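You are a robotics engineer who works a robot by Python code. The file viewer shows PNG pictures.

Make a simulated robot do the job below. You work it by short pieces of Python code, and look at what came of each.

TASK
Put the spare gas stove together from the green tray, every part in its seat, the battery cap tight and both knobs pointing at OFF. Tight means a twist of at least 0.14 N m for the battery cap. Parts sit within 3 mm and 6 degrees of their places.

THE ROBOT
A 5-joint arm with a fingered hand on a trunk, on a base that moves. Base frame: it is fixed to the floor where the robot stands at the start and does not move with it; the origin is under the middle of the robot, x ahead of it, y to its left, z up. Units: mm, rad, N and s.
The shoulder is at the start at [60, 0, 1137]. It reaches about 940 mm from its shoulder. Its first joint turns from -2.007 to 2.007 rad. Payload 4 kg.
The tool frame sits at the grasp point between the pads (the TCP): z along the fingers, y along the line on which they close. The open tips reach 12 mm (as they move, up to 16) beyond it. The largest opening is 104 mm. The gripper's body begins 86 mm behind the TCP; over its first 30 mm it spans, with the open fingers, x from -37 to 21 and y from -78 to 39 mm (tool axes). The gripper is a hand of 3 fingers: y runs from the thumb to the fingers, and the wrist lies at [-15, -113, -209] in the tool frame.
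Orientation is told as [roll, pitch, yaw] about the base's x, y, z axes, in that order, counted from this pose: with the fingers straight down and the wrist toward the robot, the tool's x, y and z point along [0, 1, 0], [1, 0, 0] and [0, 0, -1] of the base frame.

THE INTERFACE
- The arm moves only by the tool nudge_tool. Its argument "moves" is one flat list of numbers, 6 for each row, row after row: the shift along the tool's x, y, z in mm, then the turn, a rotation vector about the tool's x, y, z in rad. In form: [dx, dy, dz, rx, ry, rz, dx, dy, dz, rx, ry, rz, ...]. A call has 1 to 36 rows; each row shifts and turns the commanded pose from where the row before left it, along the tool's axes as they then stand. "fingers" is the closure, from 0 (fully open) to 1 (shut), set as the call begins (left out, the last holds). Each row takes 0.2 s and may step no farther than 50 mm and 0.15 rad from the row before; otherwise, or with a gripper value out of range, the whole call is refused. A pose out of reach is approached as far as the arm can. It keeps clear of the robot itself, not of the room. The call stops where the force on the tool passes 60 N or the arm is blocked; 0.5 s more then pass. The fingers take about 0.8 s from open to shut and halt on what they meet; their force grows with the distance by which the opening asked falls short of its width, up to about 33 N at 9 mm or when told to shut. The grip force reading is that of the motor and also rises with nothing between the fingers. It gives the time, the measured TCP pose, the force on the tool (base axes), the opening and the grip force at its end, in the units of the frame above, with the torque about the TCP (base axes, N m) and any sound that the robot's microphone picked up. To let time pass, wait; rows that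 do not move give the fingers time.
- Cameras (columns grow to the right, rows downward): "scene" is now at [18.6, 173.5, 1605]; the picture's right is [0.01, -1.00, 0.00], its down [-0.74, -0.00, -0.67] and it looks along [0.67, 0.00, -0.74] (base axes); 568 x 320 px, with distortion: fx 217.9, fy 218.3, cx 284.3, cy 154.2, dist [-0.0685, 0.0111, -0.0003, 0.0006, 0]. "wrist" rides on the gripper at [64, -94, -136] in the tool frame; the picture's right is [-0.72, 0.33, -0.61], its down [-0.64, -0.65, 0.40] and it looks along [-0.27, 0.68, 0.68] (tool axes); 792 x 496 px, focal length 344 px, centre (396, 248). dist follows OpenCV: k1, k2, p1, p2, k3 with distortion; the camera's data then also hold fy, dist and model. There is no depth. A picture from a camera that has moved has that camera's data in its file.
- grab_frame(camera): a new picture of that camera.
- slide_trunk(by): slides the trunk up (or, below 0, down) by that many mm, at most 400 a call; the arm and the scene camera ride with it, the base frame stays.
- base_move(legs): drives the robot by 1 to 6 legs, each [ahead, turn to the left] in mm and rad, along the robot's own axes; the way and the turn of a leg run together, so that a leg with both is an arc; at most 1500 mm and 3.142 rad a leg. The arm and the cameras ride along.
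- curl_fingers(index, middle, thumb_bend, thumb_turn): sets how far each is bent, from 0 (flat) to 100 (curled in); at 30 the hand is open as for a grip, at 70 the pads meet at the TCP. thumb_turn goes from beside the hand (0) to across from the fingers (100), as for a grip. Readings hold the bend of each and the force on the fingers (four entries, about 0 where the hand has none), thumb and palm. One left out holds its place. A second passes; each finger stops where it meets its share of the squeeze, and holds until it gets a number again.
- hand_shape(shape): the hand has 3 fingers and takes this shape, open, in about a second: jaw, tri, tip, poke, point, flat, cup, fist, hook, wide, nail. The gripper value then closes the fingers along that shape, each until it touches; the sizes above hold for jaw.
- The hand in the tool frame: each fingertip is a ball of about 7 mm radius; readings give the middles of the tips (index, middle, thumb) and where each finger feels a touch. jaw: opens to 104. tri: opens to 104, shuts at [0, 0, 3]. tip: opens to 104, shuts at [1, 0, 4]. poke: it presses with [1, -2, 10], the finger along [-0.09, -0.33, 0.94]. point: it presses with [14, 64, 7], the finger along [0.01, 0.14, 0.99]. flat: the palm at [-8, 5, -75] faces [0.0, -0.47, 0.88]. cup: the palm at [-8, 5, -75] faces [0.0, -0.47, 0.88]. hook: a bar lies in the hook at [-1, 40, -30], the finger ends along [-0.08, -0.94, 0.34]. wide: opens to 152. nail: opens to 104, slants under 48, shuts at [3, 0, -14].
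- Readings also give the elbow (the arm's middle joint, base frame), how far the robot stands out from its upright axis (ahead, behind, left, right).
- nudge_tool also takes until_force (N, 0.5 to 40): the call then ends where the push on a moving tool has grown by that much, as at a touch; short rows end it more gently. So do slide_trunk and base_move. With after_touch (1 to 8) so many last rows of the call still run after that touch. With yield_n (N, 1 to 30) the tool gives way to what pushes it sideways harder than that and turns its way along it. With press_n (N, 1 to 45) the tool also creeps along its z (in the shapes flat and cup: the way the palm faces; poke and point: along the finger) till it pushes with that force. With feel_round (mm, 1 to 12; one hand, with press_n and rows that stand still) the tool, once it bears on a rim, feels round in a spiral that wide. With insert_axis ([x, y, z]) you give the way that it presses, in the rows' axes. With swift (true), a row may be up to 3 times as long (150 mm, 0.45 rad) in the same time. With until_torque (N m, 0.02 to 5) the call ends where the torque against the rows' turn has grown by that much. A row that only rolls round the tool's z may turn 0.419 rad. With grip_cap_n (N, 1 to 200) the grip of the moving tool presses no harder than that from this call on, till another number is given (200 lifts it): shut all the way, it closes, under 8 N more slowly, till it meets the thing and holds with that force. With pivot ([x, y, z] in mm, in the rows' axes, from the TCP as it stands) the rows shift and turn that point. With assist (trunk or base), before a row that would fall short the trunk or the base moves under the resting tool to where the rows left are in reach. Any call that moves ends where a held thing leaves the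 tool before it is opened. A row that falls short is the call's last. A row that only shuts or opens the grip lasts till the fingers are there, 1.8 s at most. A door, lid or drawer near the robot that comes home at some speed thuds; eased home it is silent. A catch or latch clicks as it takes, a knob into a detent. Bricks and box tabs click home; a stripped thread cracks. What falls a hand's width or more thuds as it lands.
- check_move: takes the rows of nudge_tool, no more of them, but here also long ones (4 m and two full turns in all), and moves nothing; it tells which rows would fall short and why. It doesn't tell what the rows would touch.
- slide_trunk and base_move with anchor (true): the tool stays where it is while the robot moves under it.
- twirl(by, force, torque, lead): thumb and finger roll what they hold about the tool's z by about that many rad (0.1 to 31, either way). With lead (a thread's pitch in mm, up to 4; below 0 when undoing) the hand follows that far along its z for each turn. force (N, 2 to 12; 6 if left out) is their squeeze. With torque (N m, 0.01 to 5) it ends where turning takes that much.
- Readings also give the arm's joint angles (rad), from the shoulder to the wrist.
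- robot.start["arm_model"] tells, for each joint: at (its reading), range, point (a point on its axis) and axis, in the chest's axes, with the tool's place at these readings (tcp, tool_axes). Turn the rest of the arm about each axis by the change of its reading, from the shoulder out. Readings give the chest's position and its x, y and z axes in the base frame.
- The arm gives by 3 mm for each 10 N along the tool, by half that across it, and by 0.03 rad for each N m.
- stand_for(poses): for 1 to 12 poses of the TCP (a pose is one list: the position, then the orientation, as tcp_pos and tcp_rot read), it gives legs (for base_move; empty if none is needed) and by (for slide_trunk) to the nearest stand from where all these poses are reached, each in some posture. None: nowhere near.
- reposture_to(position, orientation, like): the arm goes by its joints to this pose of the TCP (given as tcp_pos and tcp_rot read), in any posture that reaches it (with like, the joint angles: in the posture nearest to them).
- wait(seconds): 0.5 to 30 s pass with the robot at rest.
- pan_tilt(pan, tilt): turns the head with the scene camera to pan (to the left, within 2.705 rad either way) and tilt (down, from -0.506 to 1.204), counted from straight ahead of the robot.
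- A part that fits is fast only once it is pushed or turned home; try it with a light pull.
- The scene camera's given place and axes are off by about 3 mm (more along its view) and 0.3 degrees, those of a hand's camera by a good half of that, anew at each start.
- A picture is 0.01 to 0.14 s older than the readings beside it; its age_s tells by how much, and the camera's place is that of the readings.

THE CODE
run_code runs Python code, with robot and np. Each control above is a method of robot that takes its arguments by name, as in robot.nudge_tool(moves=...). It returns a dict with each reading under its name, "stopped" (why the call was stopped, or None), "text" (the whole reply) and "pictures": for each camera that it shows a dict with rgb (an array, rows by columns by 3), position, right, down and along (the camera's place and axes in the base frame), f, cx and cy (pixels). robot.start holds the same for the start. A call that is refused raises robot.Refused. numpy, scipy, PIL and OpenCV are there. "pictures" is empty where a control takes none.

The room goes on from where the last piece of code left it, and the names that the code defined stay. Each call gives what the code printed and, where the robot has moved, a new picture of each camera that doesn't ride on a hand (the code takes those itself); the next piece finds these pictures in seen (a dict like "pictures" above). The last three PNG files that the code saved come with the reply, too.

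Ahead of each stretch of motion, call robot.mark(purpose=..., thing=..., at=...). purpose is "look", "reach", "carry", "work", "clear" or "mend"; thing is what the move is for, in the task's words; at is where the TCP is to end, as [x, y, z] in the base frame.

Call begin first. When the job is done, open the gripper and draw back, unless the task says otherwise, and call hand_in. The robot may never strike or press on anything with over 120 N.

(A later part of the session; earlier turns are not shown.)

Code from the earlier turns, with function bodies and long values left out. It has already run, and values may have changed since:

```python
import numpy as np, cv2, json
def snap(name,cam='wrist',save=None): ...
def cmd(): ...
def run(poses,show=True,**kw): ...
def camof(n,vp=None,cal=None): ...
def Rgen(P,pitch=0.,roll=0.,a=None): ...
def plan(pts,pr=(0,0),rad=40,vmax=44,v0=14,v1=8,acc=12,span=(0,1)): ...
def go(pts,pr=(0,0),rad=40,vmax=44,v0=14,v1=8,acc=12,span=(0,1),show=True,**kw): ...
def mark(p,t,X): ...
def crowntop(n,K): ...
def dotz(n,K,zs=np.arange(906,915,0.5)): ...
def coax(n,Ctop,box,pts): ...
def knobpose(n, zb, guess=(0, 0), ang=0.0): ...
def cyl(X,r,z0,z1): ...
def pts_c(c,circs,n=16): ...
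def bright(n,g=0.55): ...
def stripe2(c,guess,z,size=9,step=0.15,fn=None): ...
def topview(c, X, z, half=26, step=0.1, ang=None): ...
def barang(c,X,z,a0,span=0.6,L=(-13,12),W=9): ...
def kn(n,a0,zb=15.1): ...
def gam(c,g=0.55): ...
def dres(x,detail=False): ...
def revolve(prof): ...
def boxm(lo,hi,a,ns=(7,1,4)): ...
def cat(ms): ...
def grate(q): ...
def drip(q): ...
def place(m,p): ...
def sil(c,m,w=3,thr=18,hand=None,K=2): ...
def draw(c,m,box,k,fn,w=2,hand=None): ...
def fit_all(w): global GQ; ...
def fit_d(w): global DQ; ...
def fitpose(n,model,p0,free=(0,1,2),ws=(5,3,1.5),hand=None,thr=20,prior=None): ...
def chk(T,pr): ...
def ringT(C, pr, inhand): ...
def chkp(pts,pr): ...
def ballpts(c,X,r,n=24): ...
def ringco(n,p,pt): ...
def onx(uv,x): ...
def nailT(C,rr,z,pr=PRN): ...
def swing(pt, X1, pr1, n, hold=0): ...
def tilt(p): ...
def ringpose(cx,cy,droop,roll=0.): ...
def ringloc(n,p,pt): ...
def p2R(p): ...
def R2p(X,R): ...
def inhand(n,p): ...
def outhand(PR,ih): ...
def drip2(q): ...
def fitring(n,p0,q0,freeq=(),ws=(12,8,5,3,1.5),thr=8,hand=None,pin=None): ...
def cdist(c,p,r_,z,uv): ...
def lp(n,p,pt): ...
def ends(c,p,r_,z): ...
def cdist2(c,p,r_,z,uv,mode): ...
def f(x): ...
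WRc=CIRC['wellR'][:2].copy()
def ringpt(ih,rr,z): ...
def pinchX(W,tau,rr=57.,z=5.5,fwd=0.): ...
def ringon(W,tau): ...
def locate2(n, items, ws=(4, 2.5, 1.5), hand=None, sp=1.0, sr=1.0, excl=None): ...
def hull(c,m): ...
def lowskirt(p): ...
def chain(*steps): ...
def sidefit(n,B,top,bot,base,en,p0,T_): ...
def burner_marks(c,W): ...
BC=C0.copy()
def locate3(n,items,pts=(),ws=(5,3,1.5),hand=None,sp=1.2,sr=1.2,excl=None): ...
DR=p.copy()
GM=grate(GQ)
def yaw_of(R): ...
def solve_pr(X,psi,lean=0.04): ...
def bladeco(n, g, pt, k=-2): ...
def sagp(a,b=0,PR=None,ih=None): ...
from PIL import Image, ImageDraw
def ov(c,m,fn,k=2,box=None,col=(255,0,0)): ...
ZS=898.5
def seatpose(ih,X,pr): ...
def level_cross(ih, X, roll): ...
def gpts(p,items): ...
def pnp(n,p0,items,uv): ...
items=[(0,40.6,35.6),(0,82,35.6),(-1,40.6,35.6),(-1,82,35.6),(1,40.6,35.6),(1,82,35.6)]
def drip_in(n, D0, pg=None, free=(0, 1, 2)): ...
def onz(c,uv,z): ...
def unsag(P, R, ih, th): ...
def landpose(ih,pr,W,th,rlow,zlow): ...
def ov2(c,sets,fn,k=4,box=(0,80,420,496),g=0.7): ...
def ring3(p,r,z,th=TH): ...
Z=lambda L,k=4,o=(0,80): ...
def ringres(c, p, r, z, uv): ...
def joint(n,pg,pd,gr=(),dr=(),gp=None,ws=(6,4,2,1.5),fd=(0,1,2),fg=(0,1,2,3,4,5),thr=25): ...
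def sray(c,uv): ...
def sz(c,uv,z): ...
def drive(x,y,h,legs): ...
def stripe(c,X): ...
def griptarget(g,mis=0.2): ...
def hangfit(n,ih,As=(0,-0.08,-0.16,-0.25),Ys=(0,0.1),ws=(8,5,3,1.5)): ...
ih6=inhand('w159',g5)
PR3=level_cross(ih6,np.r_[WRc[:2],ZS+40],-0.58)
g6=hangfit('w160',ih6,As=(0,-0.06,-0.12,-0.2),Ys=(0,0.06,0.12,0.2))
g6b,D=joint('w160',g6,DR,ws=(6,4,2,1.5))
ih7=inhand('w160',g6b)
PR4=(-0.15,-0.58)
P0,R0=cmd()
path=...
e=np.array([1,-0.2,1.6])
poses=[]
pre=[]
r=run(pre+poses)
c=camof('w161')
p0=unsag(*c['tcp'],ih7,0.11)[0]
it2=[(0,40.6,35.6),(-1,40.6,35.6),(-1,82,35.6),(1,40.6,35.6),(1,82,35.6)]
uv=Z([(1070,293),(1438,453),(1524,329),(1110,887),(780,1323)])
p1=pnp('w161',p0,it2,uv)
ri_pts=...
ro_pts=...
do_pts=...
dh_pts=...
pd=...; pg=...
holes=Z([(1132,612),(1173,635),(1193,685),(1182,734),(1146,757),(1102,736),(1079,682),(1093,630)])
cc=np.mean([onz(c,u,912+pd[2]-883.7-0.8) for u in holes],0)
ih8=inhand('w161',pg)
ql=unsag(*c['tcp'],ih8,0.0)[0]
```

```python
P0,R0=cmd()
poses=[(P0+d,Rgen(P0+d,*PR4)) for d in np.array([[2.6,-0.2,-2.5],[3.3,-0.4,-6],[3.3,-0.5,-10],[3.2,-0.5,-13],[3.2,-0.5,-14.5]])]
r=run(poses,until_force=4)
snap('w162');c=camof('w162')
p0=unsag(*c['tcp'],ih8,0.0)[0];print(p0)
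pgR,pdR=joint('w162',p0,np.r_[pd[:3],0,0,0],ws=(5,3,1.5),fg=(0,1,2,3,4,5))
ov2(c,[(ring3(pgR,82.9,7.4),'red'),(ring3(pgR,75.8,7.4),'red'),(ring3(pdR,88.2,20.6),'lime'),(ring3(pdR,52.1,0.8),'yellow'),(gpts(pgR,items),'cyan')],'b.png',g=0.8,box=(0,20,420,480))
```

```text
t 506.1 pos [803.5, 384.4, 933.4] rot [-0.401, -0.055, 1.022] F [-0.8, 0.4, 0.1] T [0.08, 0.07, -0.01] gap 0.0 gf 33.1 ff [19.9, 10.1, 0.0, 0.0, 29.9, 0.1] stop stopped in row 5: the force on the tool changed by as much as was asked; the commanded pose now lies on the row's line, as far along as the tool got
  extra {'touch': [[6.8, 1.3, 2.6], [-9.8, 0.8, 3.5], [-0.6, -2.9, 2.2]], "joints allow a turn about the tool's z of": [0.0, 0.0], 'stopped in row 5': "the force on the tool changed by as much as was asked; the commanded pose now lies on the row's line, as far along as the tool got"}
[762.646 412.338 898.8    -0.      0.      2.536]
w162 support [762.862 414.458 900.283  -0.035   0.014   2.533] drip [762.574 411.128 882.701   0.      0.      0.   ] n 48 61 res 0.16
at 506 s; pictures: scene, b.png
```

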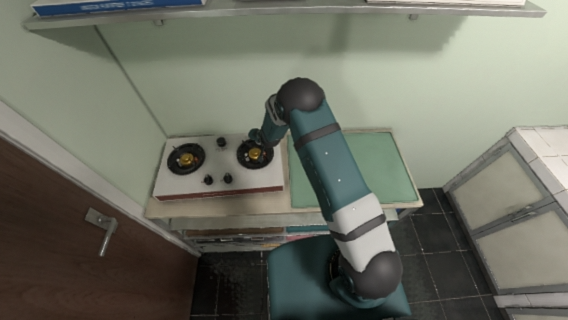

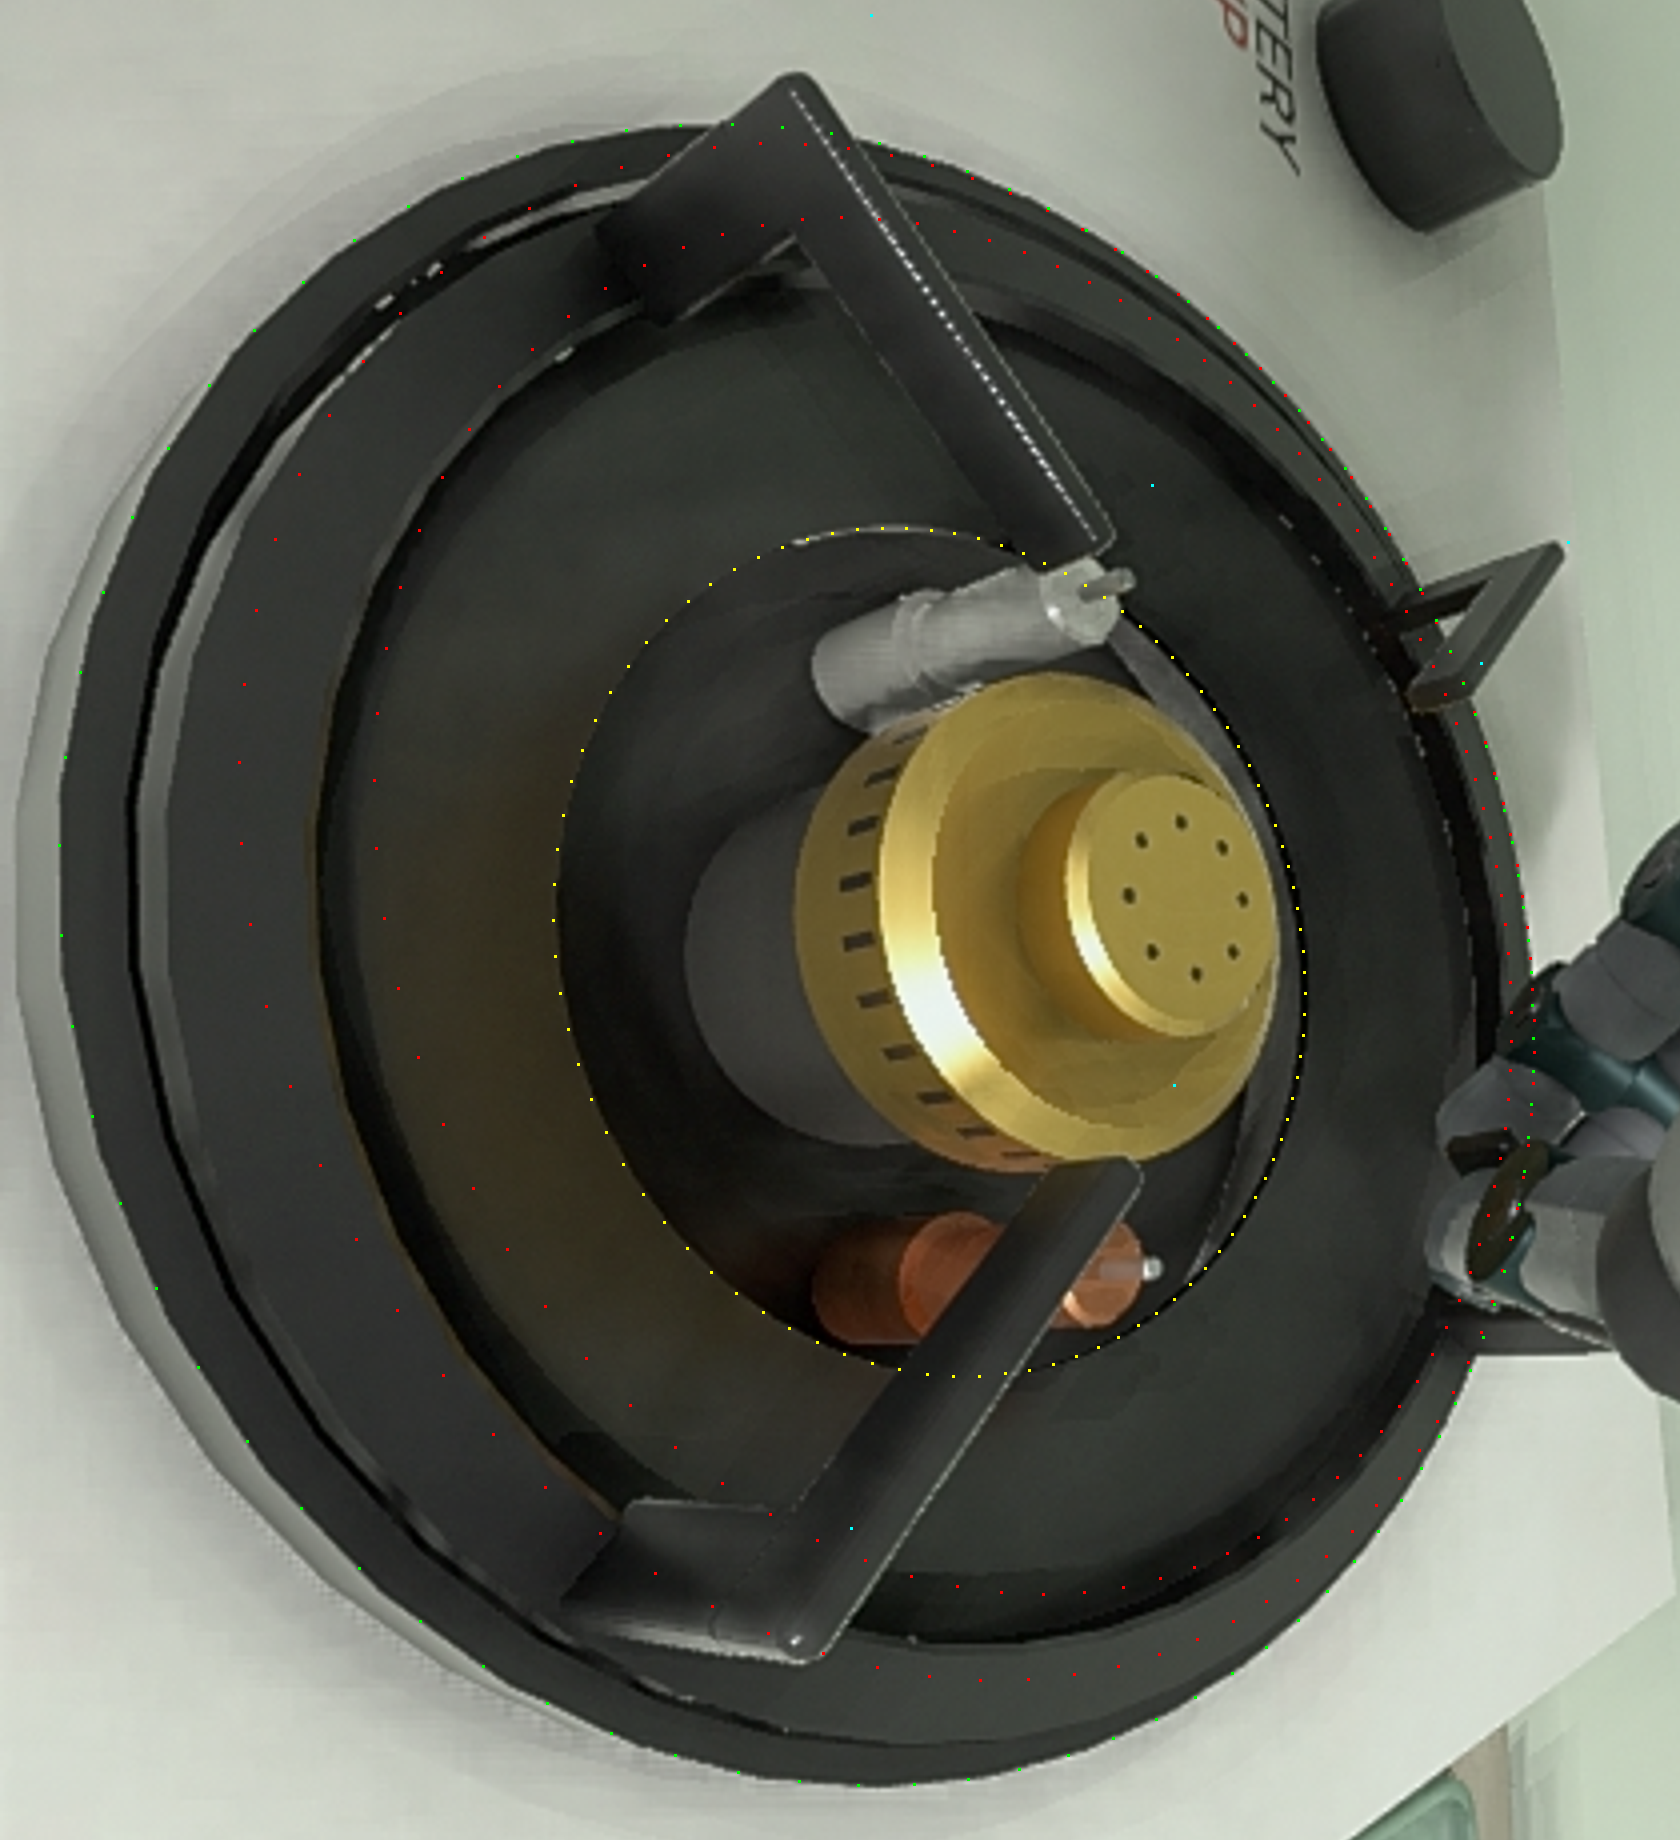

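```python
O=(0,20)
uv=Z([(1107,540),(797,78),(1465,687),(1557,547),(1132,1166),(803,1645)],o=O)
p1=pnp('w162',p0,items,uv)
ri_pts=Z([(630,303),(545,352),(470,428),(405,520),(352,635),(318,760),(306,880),(312,1010),(345,1135),(400,1265),(470,1380),(545,1460),(605,1512),(915,1642),(1000,1643),(1100,1622),(1200,1573),(1290,1500),(1360,1410),(1020,300),(1120,355),(1220,440)],o=O)
ro_pts=Z([(400,332),(330,398),(265,485),(210,600),(175,740),(165,880),(172,1020),(205,1150),(265,1295),(345,1420),(450,1548),(700,1700),(800,1735),(920,1746),(1040,1735),(1140,1697)],o=O)
pgR,pdR=joint('w162',p1,pdR,gr=[(75.8,7.4,ri_pts),(82.3,7.4,ro_pts)],gp=(items,uv),ws=(3,2,1.5),fd=(0,1,2,3,4))
holes=Z([(1181,822),(1222,847),(1243,900),(1232,952),(1196,973),(1152,952),(1129,895),(1141,840)],o=O)
cc=np.mean([onz(c,u,pdR[2]+28.4) for u in holes],0);print('cap',cc.round(1),'drip-cap',(pdR[:2]-cc[:2]).round(1),'support-drip',(pgR-pdR)[:5].round(3))
E=ring3(pgR,82.9,0);print('ring bottom over drip bottom',(E[:,2]-pdR[2]).min().round(1),(E[:,2]-pdR[2]).max().round(1),'high at',np.degrees(np.arctan2(*(E[E[:,2].argmax(),:2]-pgR[:2])[::-1])).round(0))
ov2(c,[(ring3(pgR,82.9,7.4),'red'),(ring3(pgR,75.8,7.4),'red'),(ring3(pdR,88.2,20.6),'lime'),(ring3(pdR,84.5,20.6),'lime'),(gpts(pgR,items),'cyan')],'b.png',g=0.8,box=(0,20,420,480))
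```

```text
pnp [762.762 410.267 897.537  -0.002  -0.009   2.576] [ 0.2  1.  -0.1 -0.3 -0.7 -0.1  0.4 -0.   0.5 -0.7 -0.3  0.1]
w162 support [761.948 409.27  898.235  -0.009  -0.008   2.57 ] drip [762.635 411.191 882.544   0.003  -0.001   0.   ] n 37 63 res 0.19
cap [763.1 412.2 910.9] drip-cap [-0.5 -1. ] support-drip [-0.687 -1.921 15.692 -0.012 -0.007]
ring bottom over drip bottom 14.7 16.7 high at -48.0
at 506 s; pictures: b.png
```

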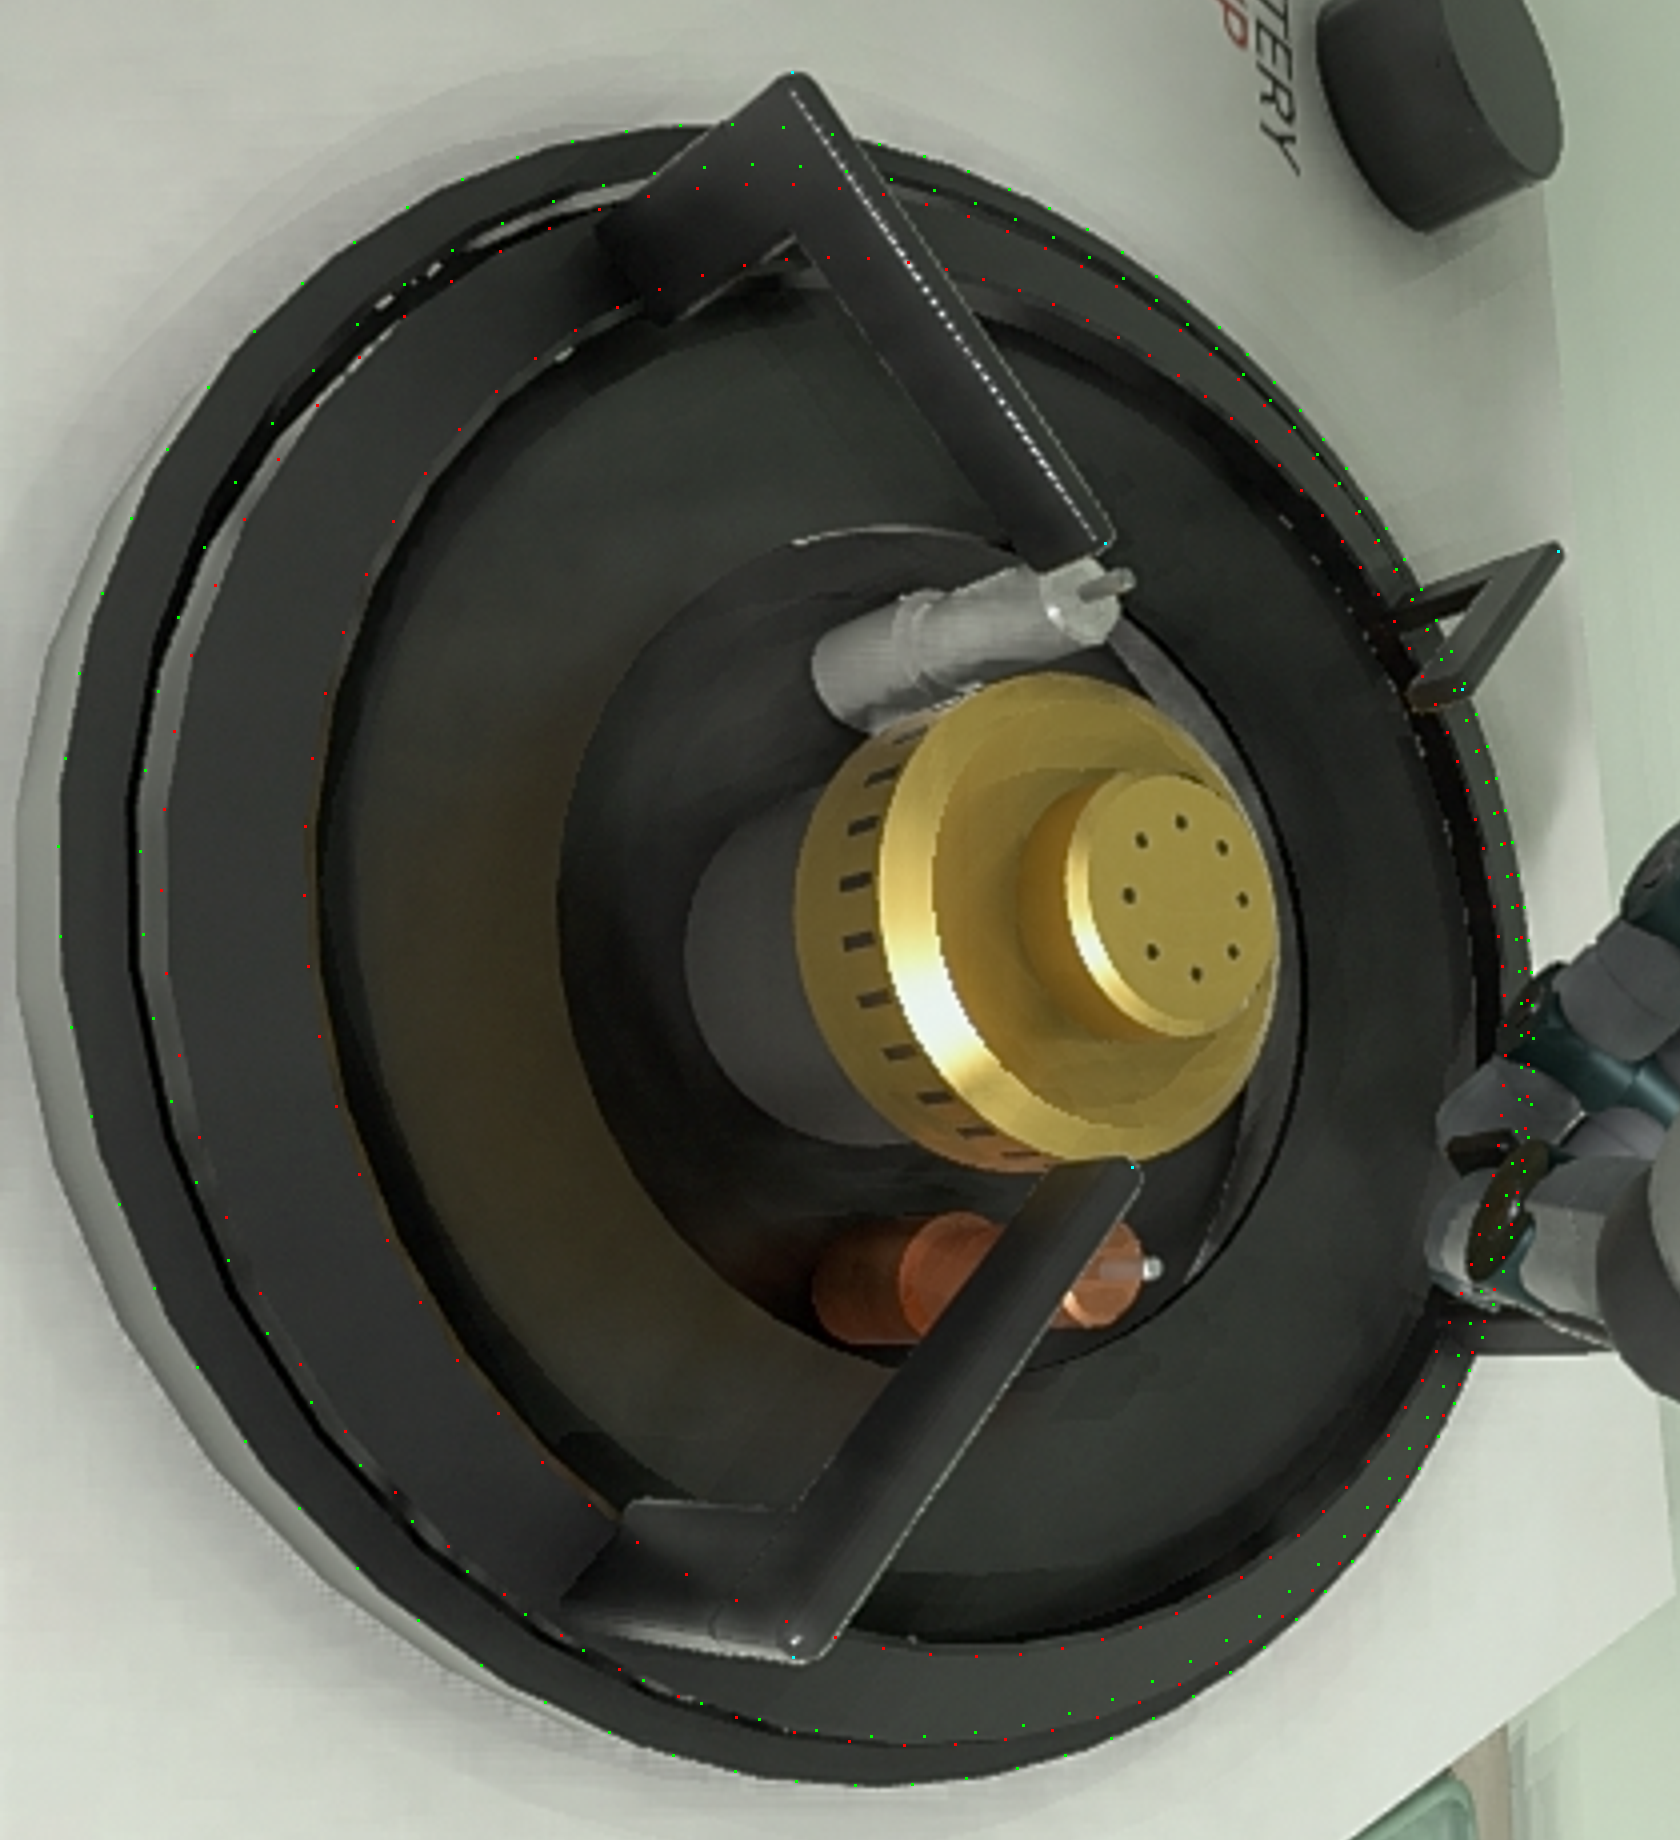

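```python
P0,R0=cmd();print(P0)
poses=[(P0+d,Rgen(P0+d,*PR4)) for d in np.array([[1.3,3.2,0],[1.5,3.6,-1.6]])]
r=run(poses)
snap('w163');c=camof('w163')
ih9=inhand('w162',pgR);p0=outhand(c['tcp'],ih9);p0[3:5]=0;p0[2]=pdR[2]+14.5
ov2(c,[(ring3(p0,82.9,7.4),'red'),(ring3(p0,75.8,7.4),'red'),(ring3(pdR,88.2,20.6),'lime'),(ring3(pdR,84.5,20.6),'lime'),(gpts(p0,items),'cyan')],'b.png',g=0.8,box=(0,20,420,480))
```

```text
[802.747 383.324 933.688]
t 506.9 pos [804.4, 385.2, 932.7] rot [-0.401, -0.056, 1.023] F [-0.1, 0.4, -0.7] T [0.06, 0.06, 0.01] gap 0.0 gf 32.5 ff [19.5, 10.2, 0.0, 0.0, 29.8, 0.0] stop None
  extra {'touch': [[4.5, 1.0, 2.5], [-9.6, 1.1, 3.4], [-0.6, -2.8, 1.9]], "joints allow a turn about the tool's z of": [0.0, 0.0]}
at 507 s; pictures: scene, b.png
```

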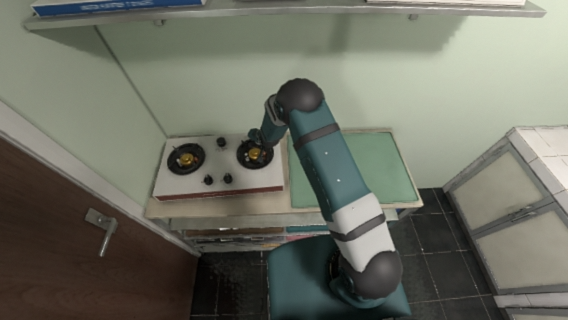

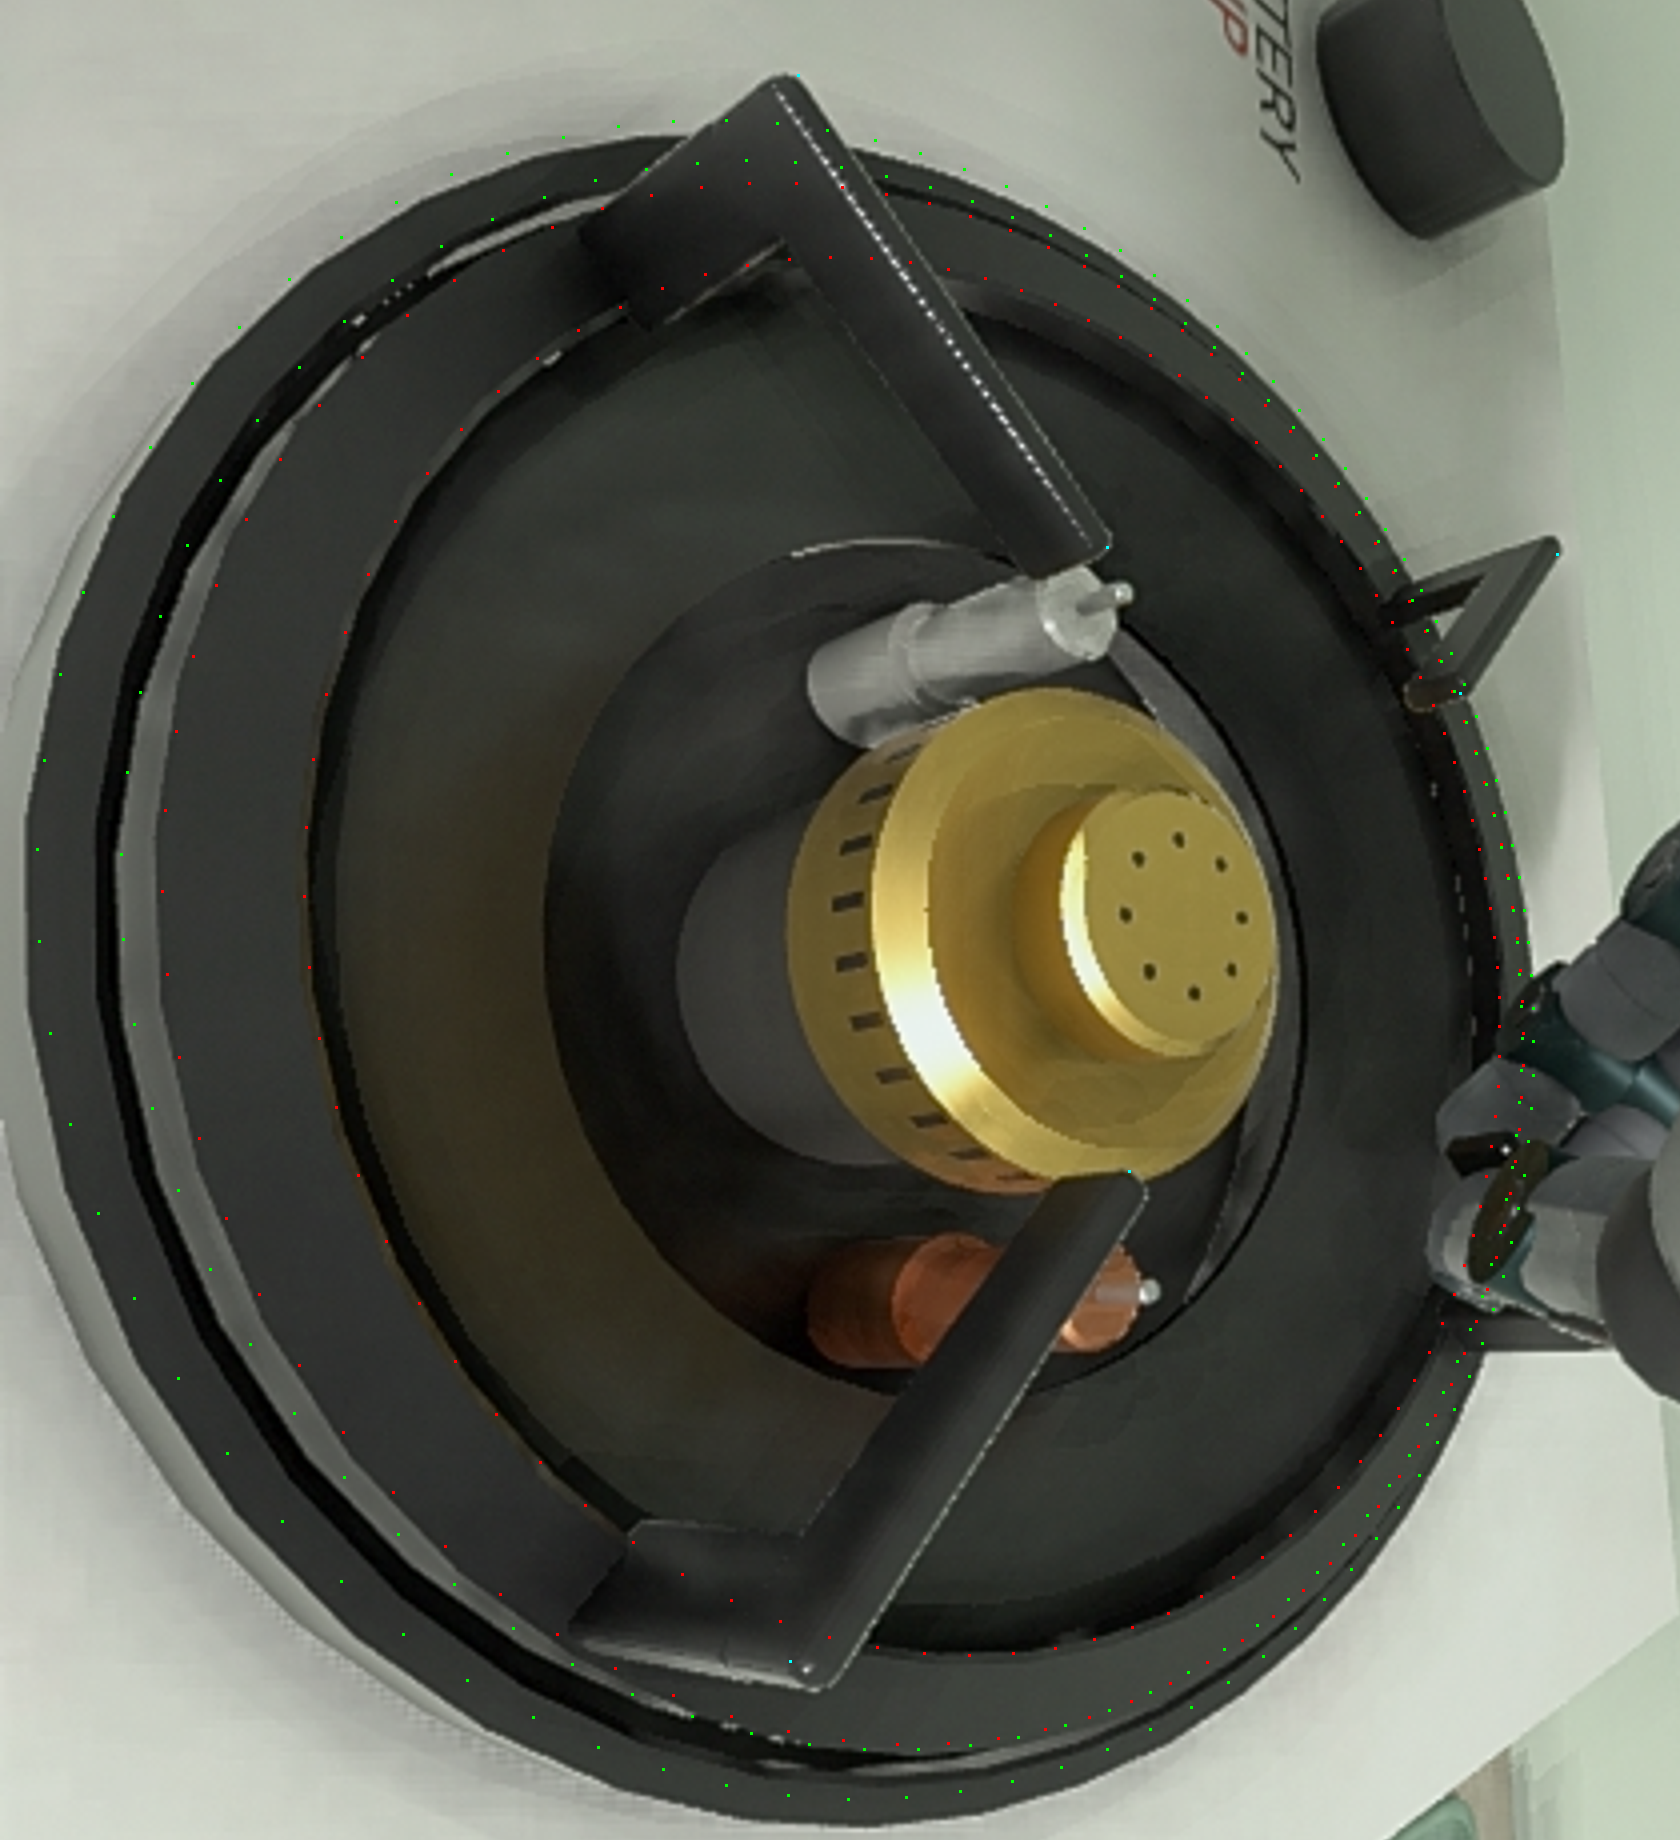

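```python
uv=Z([(1101,543),(786,80),(1460,685),(1552,542),(1137,1180),(814,1673)],o=O)
p1=pnp('w163',p0,items,uv)
ri_pts=Z([(620,304),(535,355),(460,432),(395,527),(345,635),(311,765),(299,885),(306,1020),(340,1145),(395,1272),(468,1390),(545,1472),(615,1530),(900,1653),(1000,1655),(1100,1636),(1200,1588)],o=O)
ro_pts=Z([(325,392),(258,487),(203,600),(168,745),(156,885),(163,1025),(198,1160),(258,1300),(340,1430),(450,1560),(800,1742),(920,1756)],o=O)
do_pts=Z([(680,136),(560,157),(440,203),(320,268),(215,365),(120,495),(55,680),(25,880),(38,1070),(95,1260),(170,1420),(260,1550),(400,1680),(640,1790),(780,1822),(900,1826),(1050,1795),(1200,1720)],o=O)
pgR,pdR=joint('w163',p1,pdR+[0,-1.5,0,0,0,0],gr=[(75.8,7.4,ri_pts),(82.3,7.4,ro_pts)],dr=[(88.2,20.6,do_pts)],gp=(items,uv),ws=(4,3,2,1.5),fd=(0,1,2,3,4))
holes=Z([(1178,839),(1220,864),(1241,917),(1231,970),(1194,993),(1149,971),(1125,914),(1138,858)],o=O)
for hz in (27.8,28.4,29):
    cc=np.mean([onz(c,u,pdR[2]+hz) for u in holes],0);print(hz,'drip-cap',(pdR[:2]-cc[:2]).round(1),'support-cap',(pgR[:2]-cc[:2]).round(1))
print('support-drip',(pgR-pdR)[:5].round(3),'hole ring radius',[np.mean([np.linalg.norm(onz(c,u,pdR[2]+hz)[:2]-cc[:2]) for u in holes]).round(2) for hz in(28.4,)])
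# cap height from the two views w160 and w163, both tied to the battery cap's and the drip tray's fits
ov2(c,[(ring3(pgR,82.9,7.4),'red'),(ring3(pgR,75.8,7.4),'red'),(ring3(pdR,88.2,20.6),'lime'),(ring3(pdR,52.1,0.8),'yellow'),(gpts(pgR,items),'cyan')],'b.png',g=0.8,box=(0,20,420,480))
```

```text
pnp [762.821 410.177 897.268  -0.001  -0.      2.593] [ 0.7  1.7 -0.6 -0.8 -0.3  0.3  0.2  0.   0.2 -0.8 -0.1 -0.1]
w163 support [762.523 409.809 897.742   0.004  -0.003   2.592] drip [762.602 409.26  882.891   0.004  -0.003   0.   ] n 36 60 res 0.17
27.8 drip-cap [-1.  -1.2] support-cap [-1.  -0.7]
28.4 drip-cap [-0.4 -1. ] support-cap [-0.5 -0.4]
29 drip-cap [ 0.1 -0.7] support-cap [ 0.1 -0.1]
support-drip [-0.078  0.549 14.852  0.    -0.   ] hole ring radius [np.float64(9.03)]
at 507 s; pictures: b.png
```

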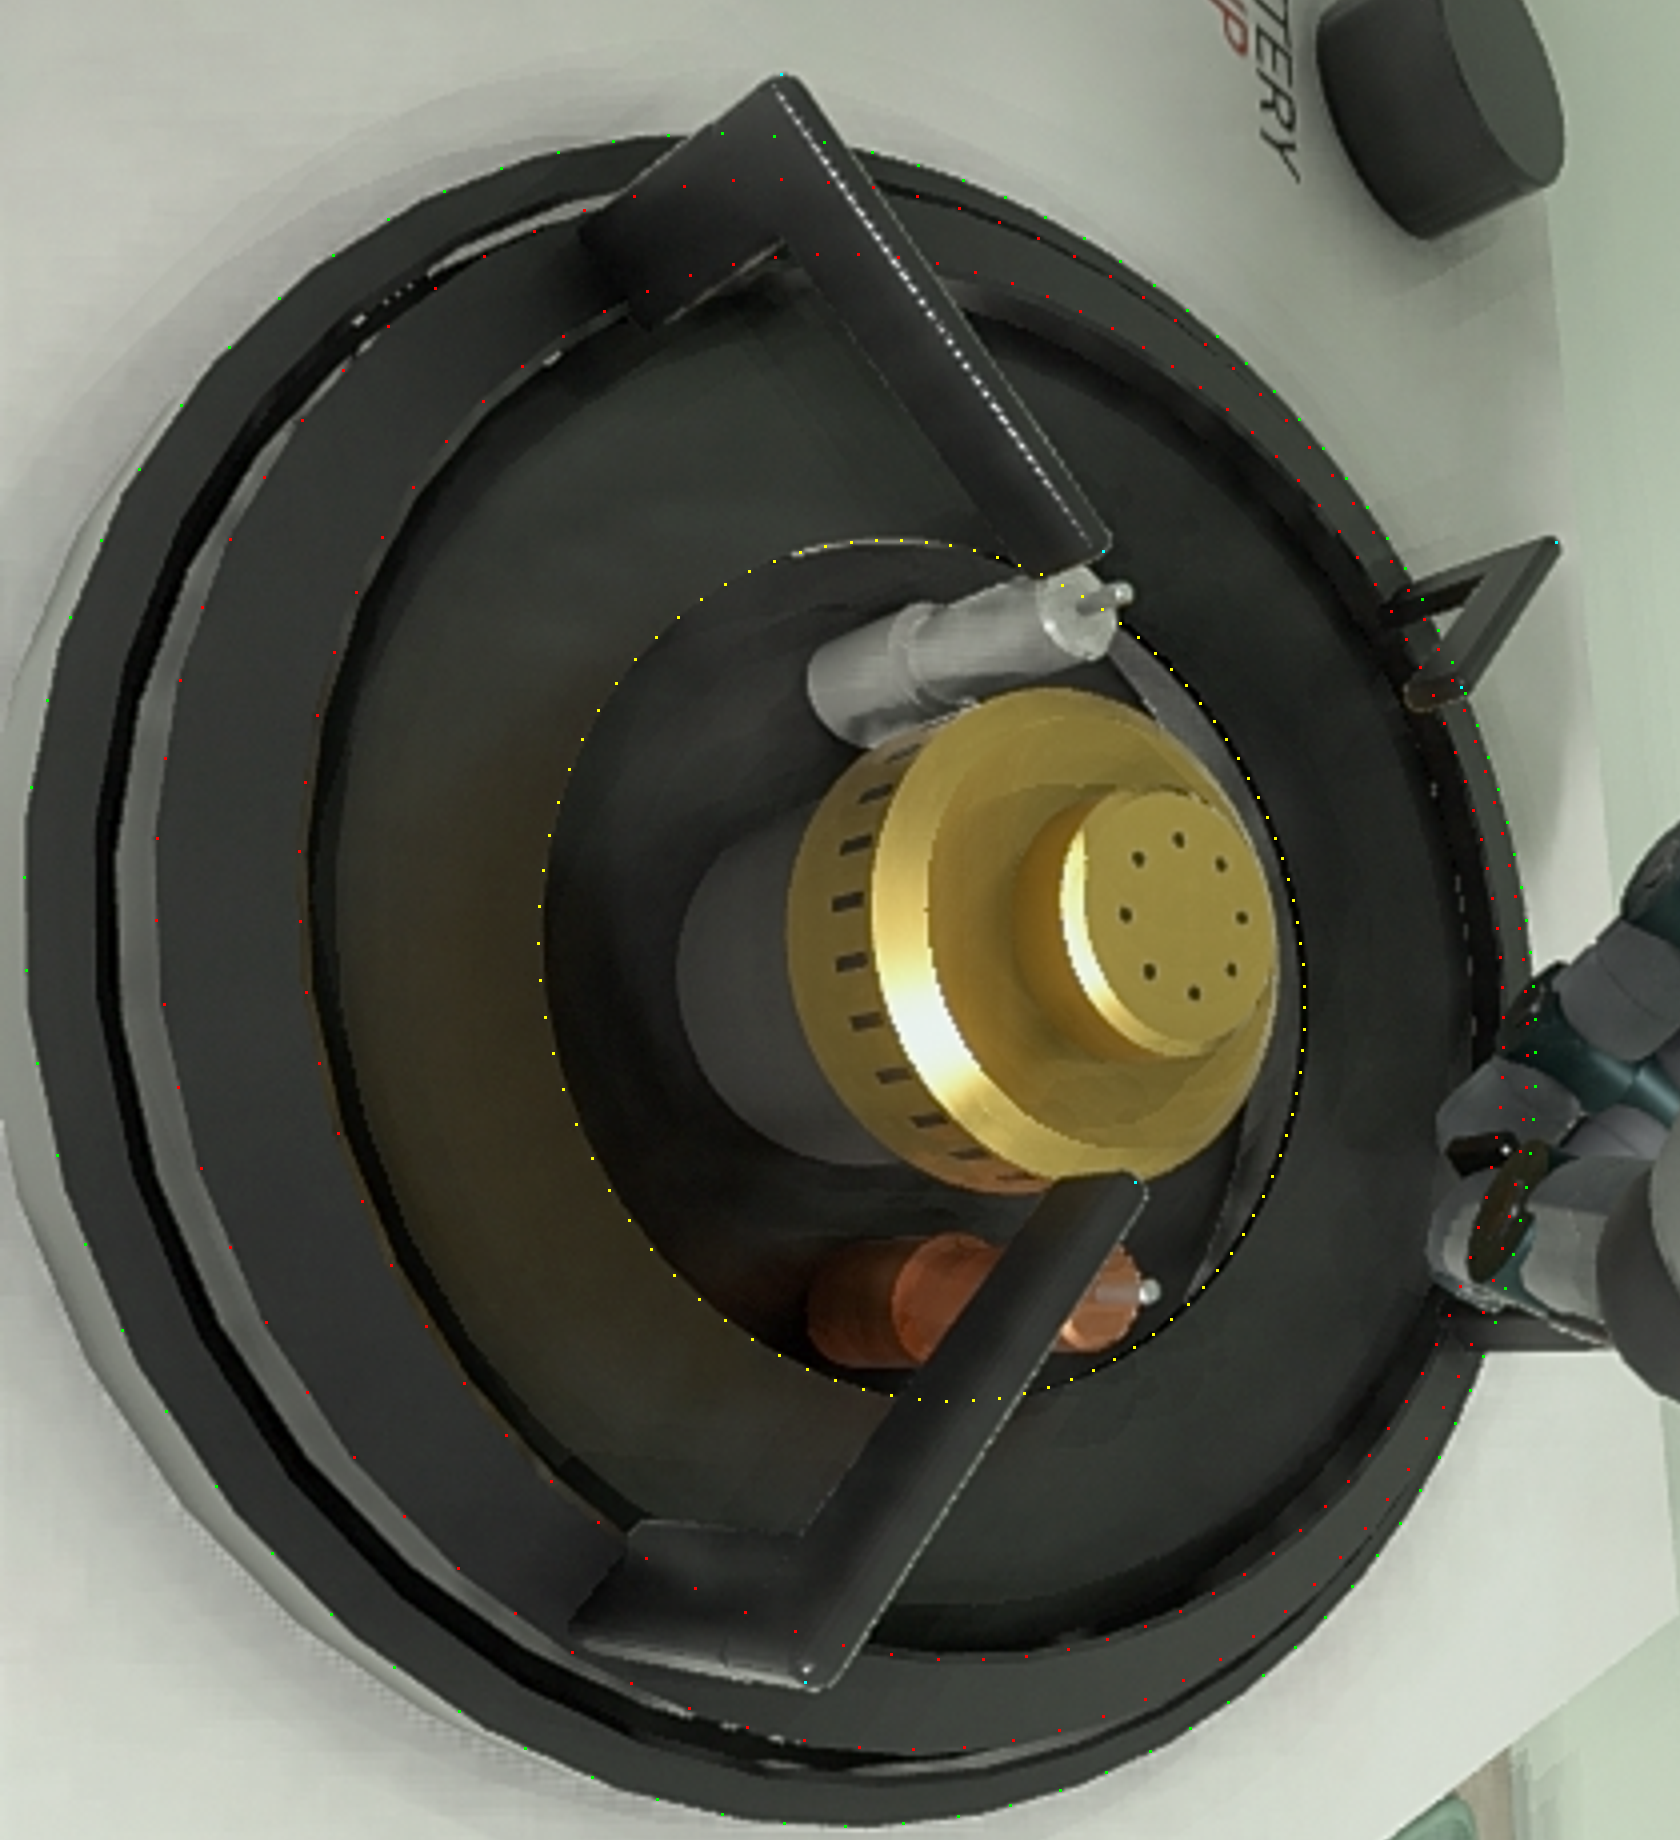

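```python
P0,R0=cmd()
mark('clear','pan support',[690,290,1050])
poses=[(P0,R0),(P0,R0)]+plan([P0+[0,0,26],P0+[-12,-10,62]],pr=(-0.09,-0.42),rad=15,vmax=18,v0=7,v1=12,acc=6,span=(0.4,1))
r=run(poses,fingers=0.8)
snap('w164');c=camof('w164')
pg4,pd4=joint('w164',np.r_[pgR[:3],0,0,pgR[5]],np.r_[pdR[:3],0,0,0],ws=(6,4,3,1.5),fg=(0,1,2,5))
print((pg4-pd4)[:3])
ov2(c,[(ring3(pg4,82.9,7.4),'red'),(ring3(pg4,75.8,7.4),'red'),(ring3(pd4,88.2,20.6),'lime'),(ring3(pd4,52.1,0.8),'yellow'),(gpts(pg4,items),'cyan')],'b.png',g=0.8,box=(0,60,420,496))
```

```text
t 510.2 pos [793.2, 377.3, 994.5] rot [-0.282, -0.042, 0.897] F [-0.2, -0.1, 0.6] T [0.01, -0.02, -0.04] gap 19.8 gf 0.0 ff [0.1, 0.0, 0.0, 0.0, 0.1, 0.1] stop None
  extra {"joints allow a turn about the tool's z of": [0.0, 0.0]}
w164 support [761.928 411.044 897.658   0.      0.      2.588] drip [761.545 410.61  883.81    0.      0.      0.   ] n 36 94 res 0.09
[ 0.383  0.435 13.848]
at 510 s; pictures: scene, b.png
```

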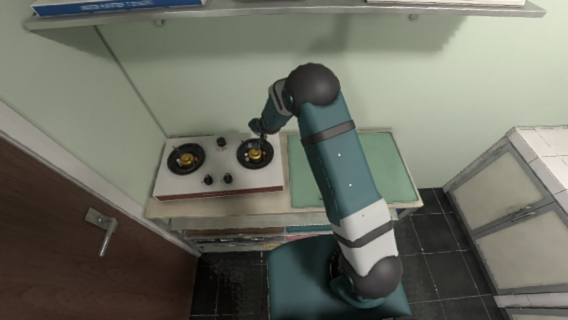

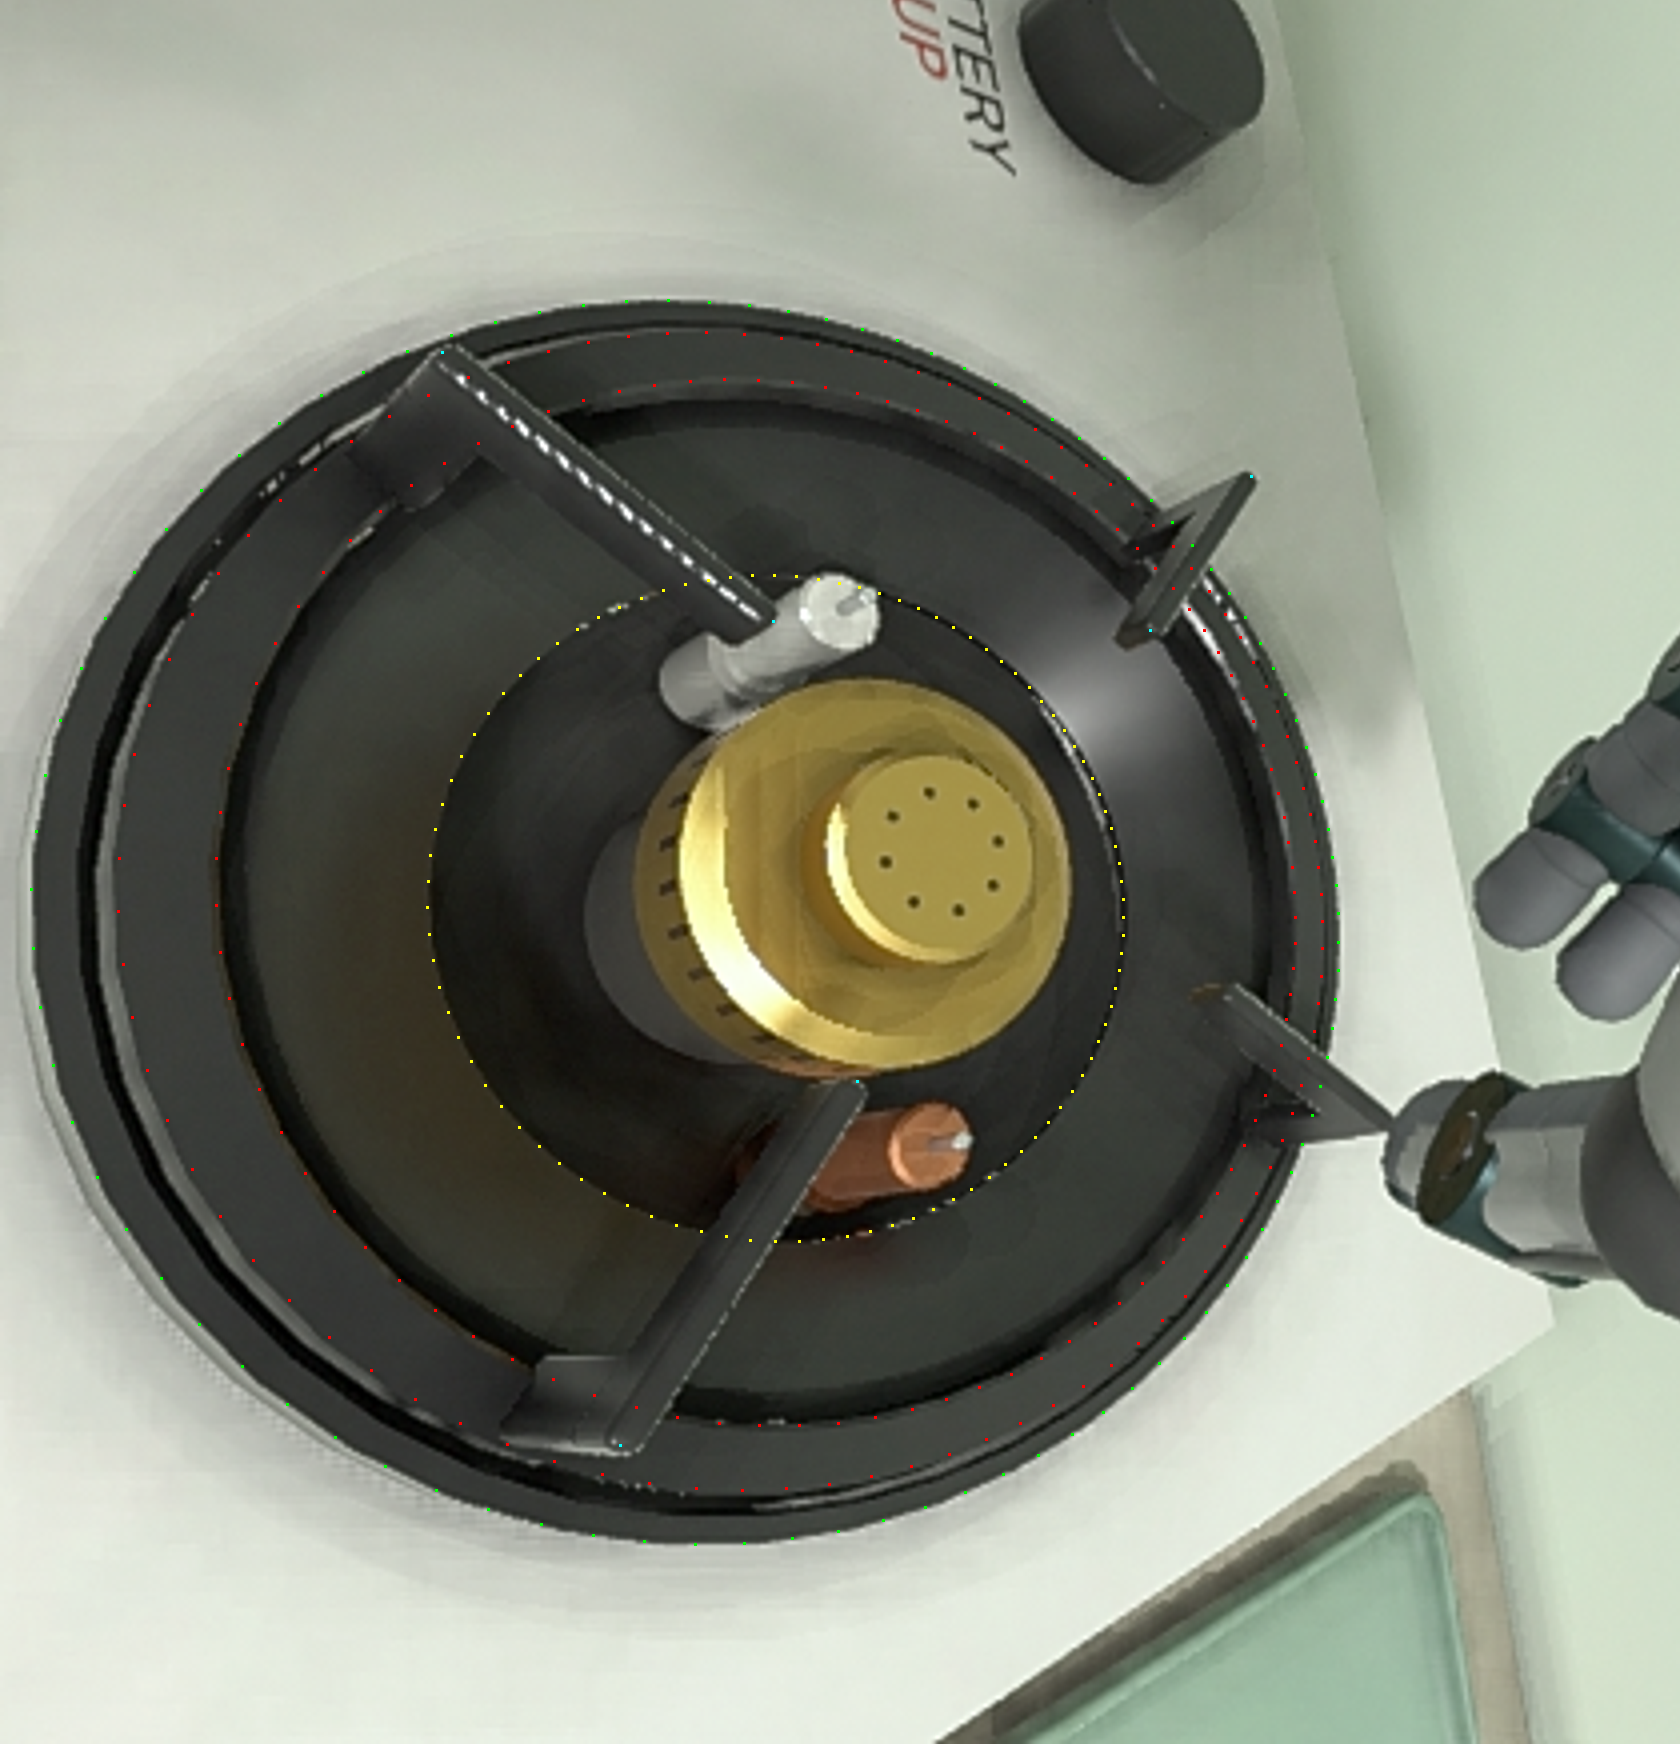

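```python
holes=Z([(929,793),(973,803),(998,841),(993,885),(958,910),(914,902),(885,862),(892,817)],o=(0,60))
cc=np.mean([onz(c,u,pd4[2]+28.2) for u in holes],0);print('drip-cap',(pd4[:2]-cc[:2]).round(1),'support-cap',(pg4[:2]-cc[:2]).round(1))
r=go([[750,340,1040],[680,280,1070]],pr=(0,-0.1),rad=40,vmax=36,v0=14,v1=8,acc=10,fingers=0.0)
c=snap('w165');Image.fromarray(c['rgb']).resize((1584,992),Image.BICUBIC).save('a.png')
s=robot.grab_frame(camera='scene')['pictures']['scene']['rgb'];Image.fromarray(s[110:230,130:440]).resize((1550,600),Image.BICUBIC).save('b.png')
```

```text
drip-cap [-0.9 -1.1] support-cap [-0.5 -0.7]
t 512.3 pos [680.5, 280.3, 1070.4] rot [-0.063, 0.0, 0.569] F [0.3, 0.7, 0.1] T [-0.04, -0.02, 0.02] gap 103.7 gf 0.0 ff [0.0, 0.0, 0.0, 0.0, 0.1, 0.1] stop None
  extra {"joints allow a turn about the tool's z of": [0.0, 0.0]}
at 512 s; pictures: scene, a.png, b.png
```

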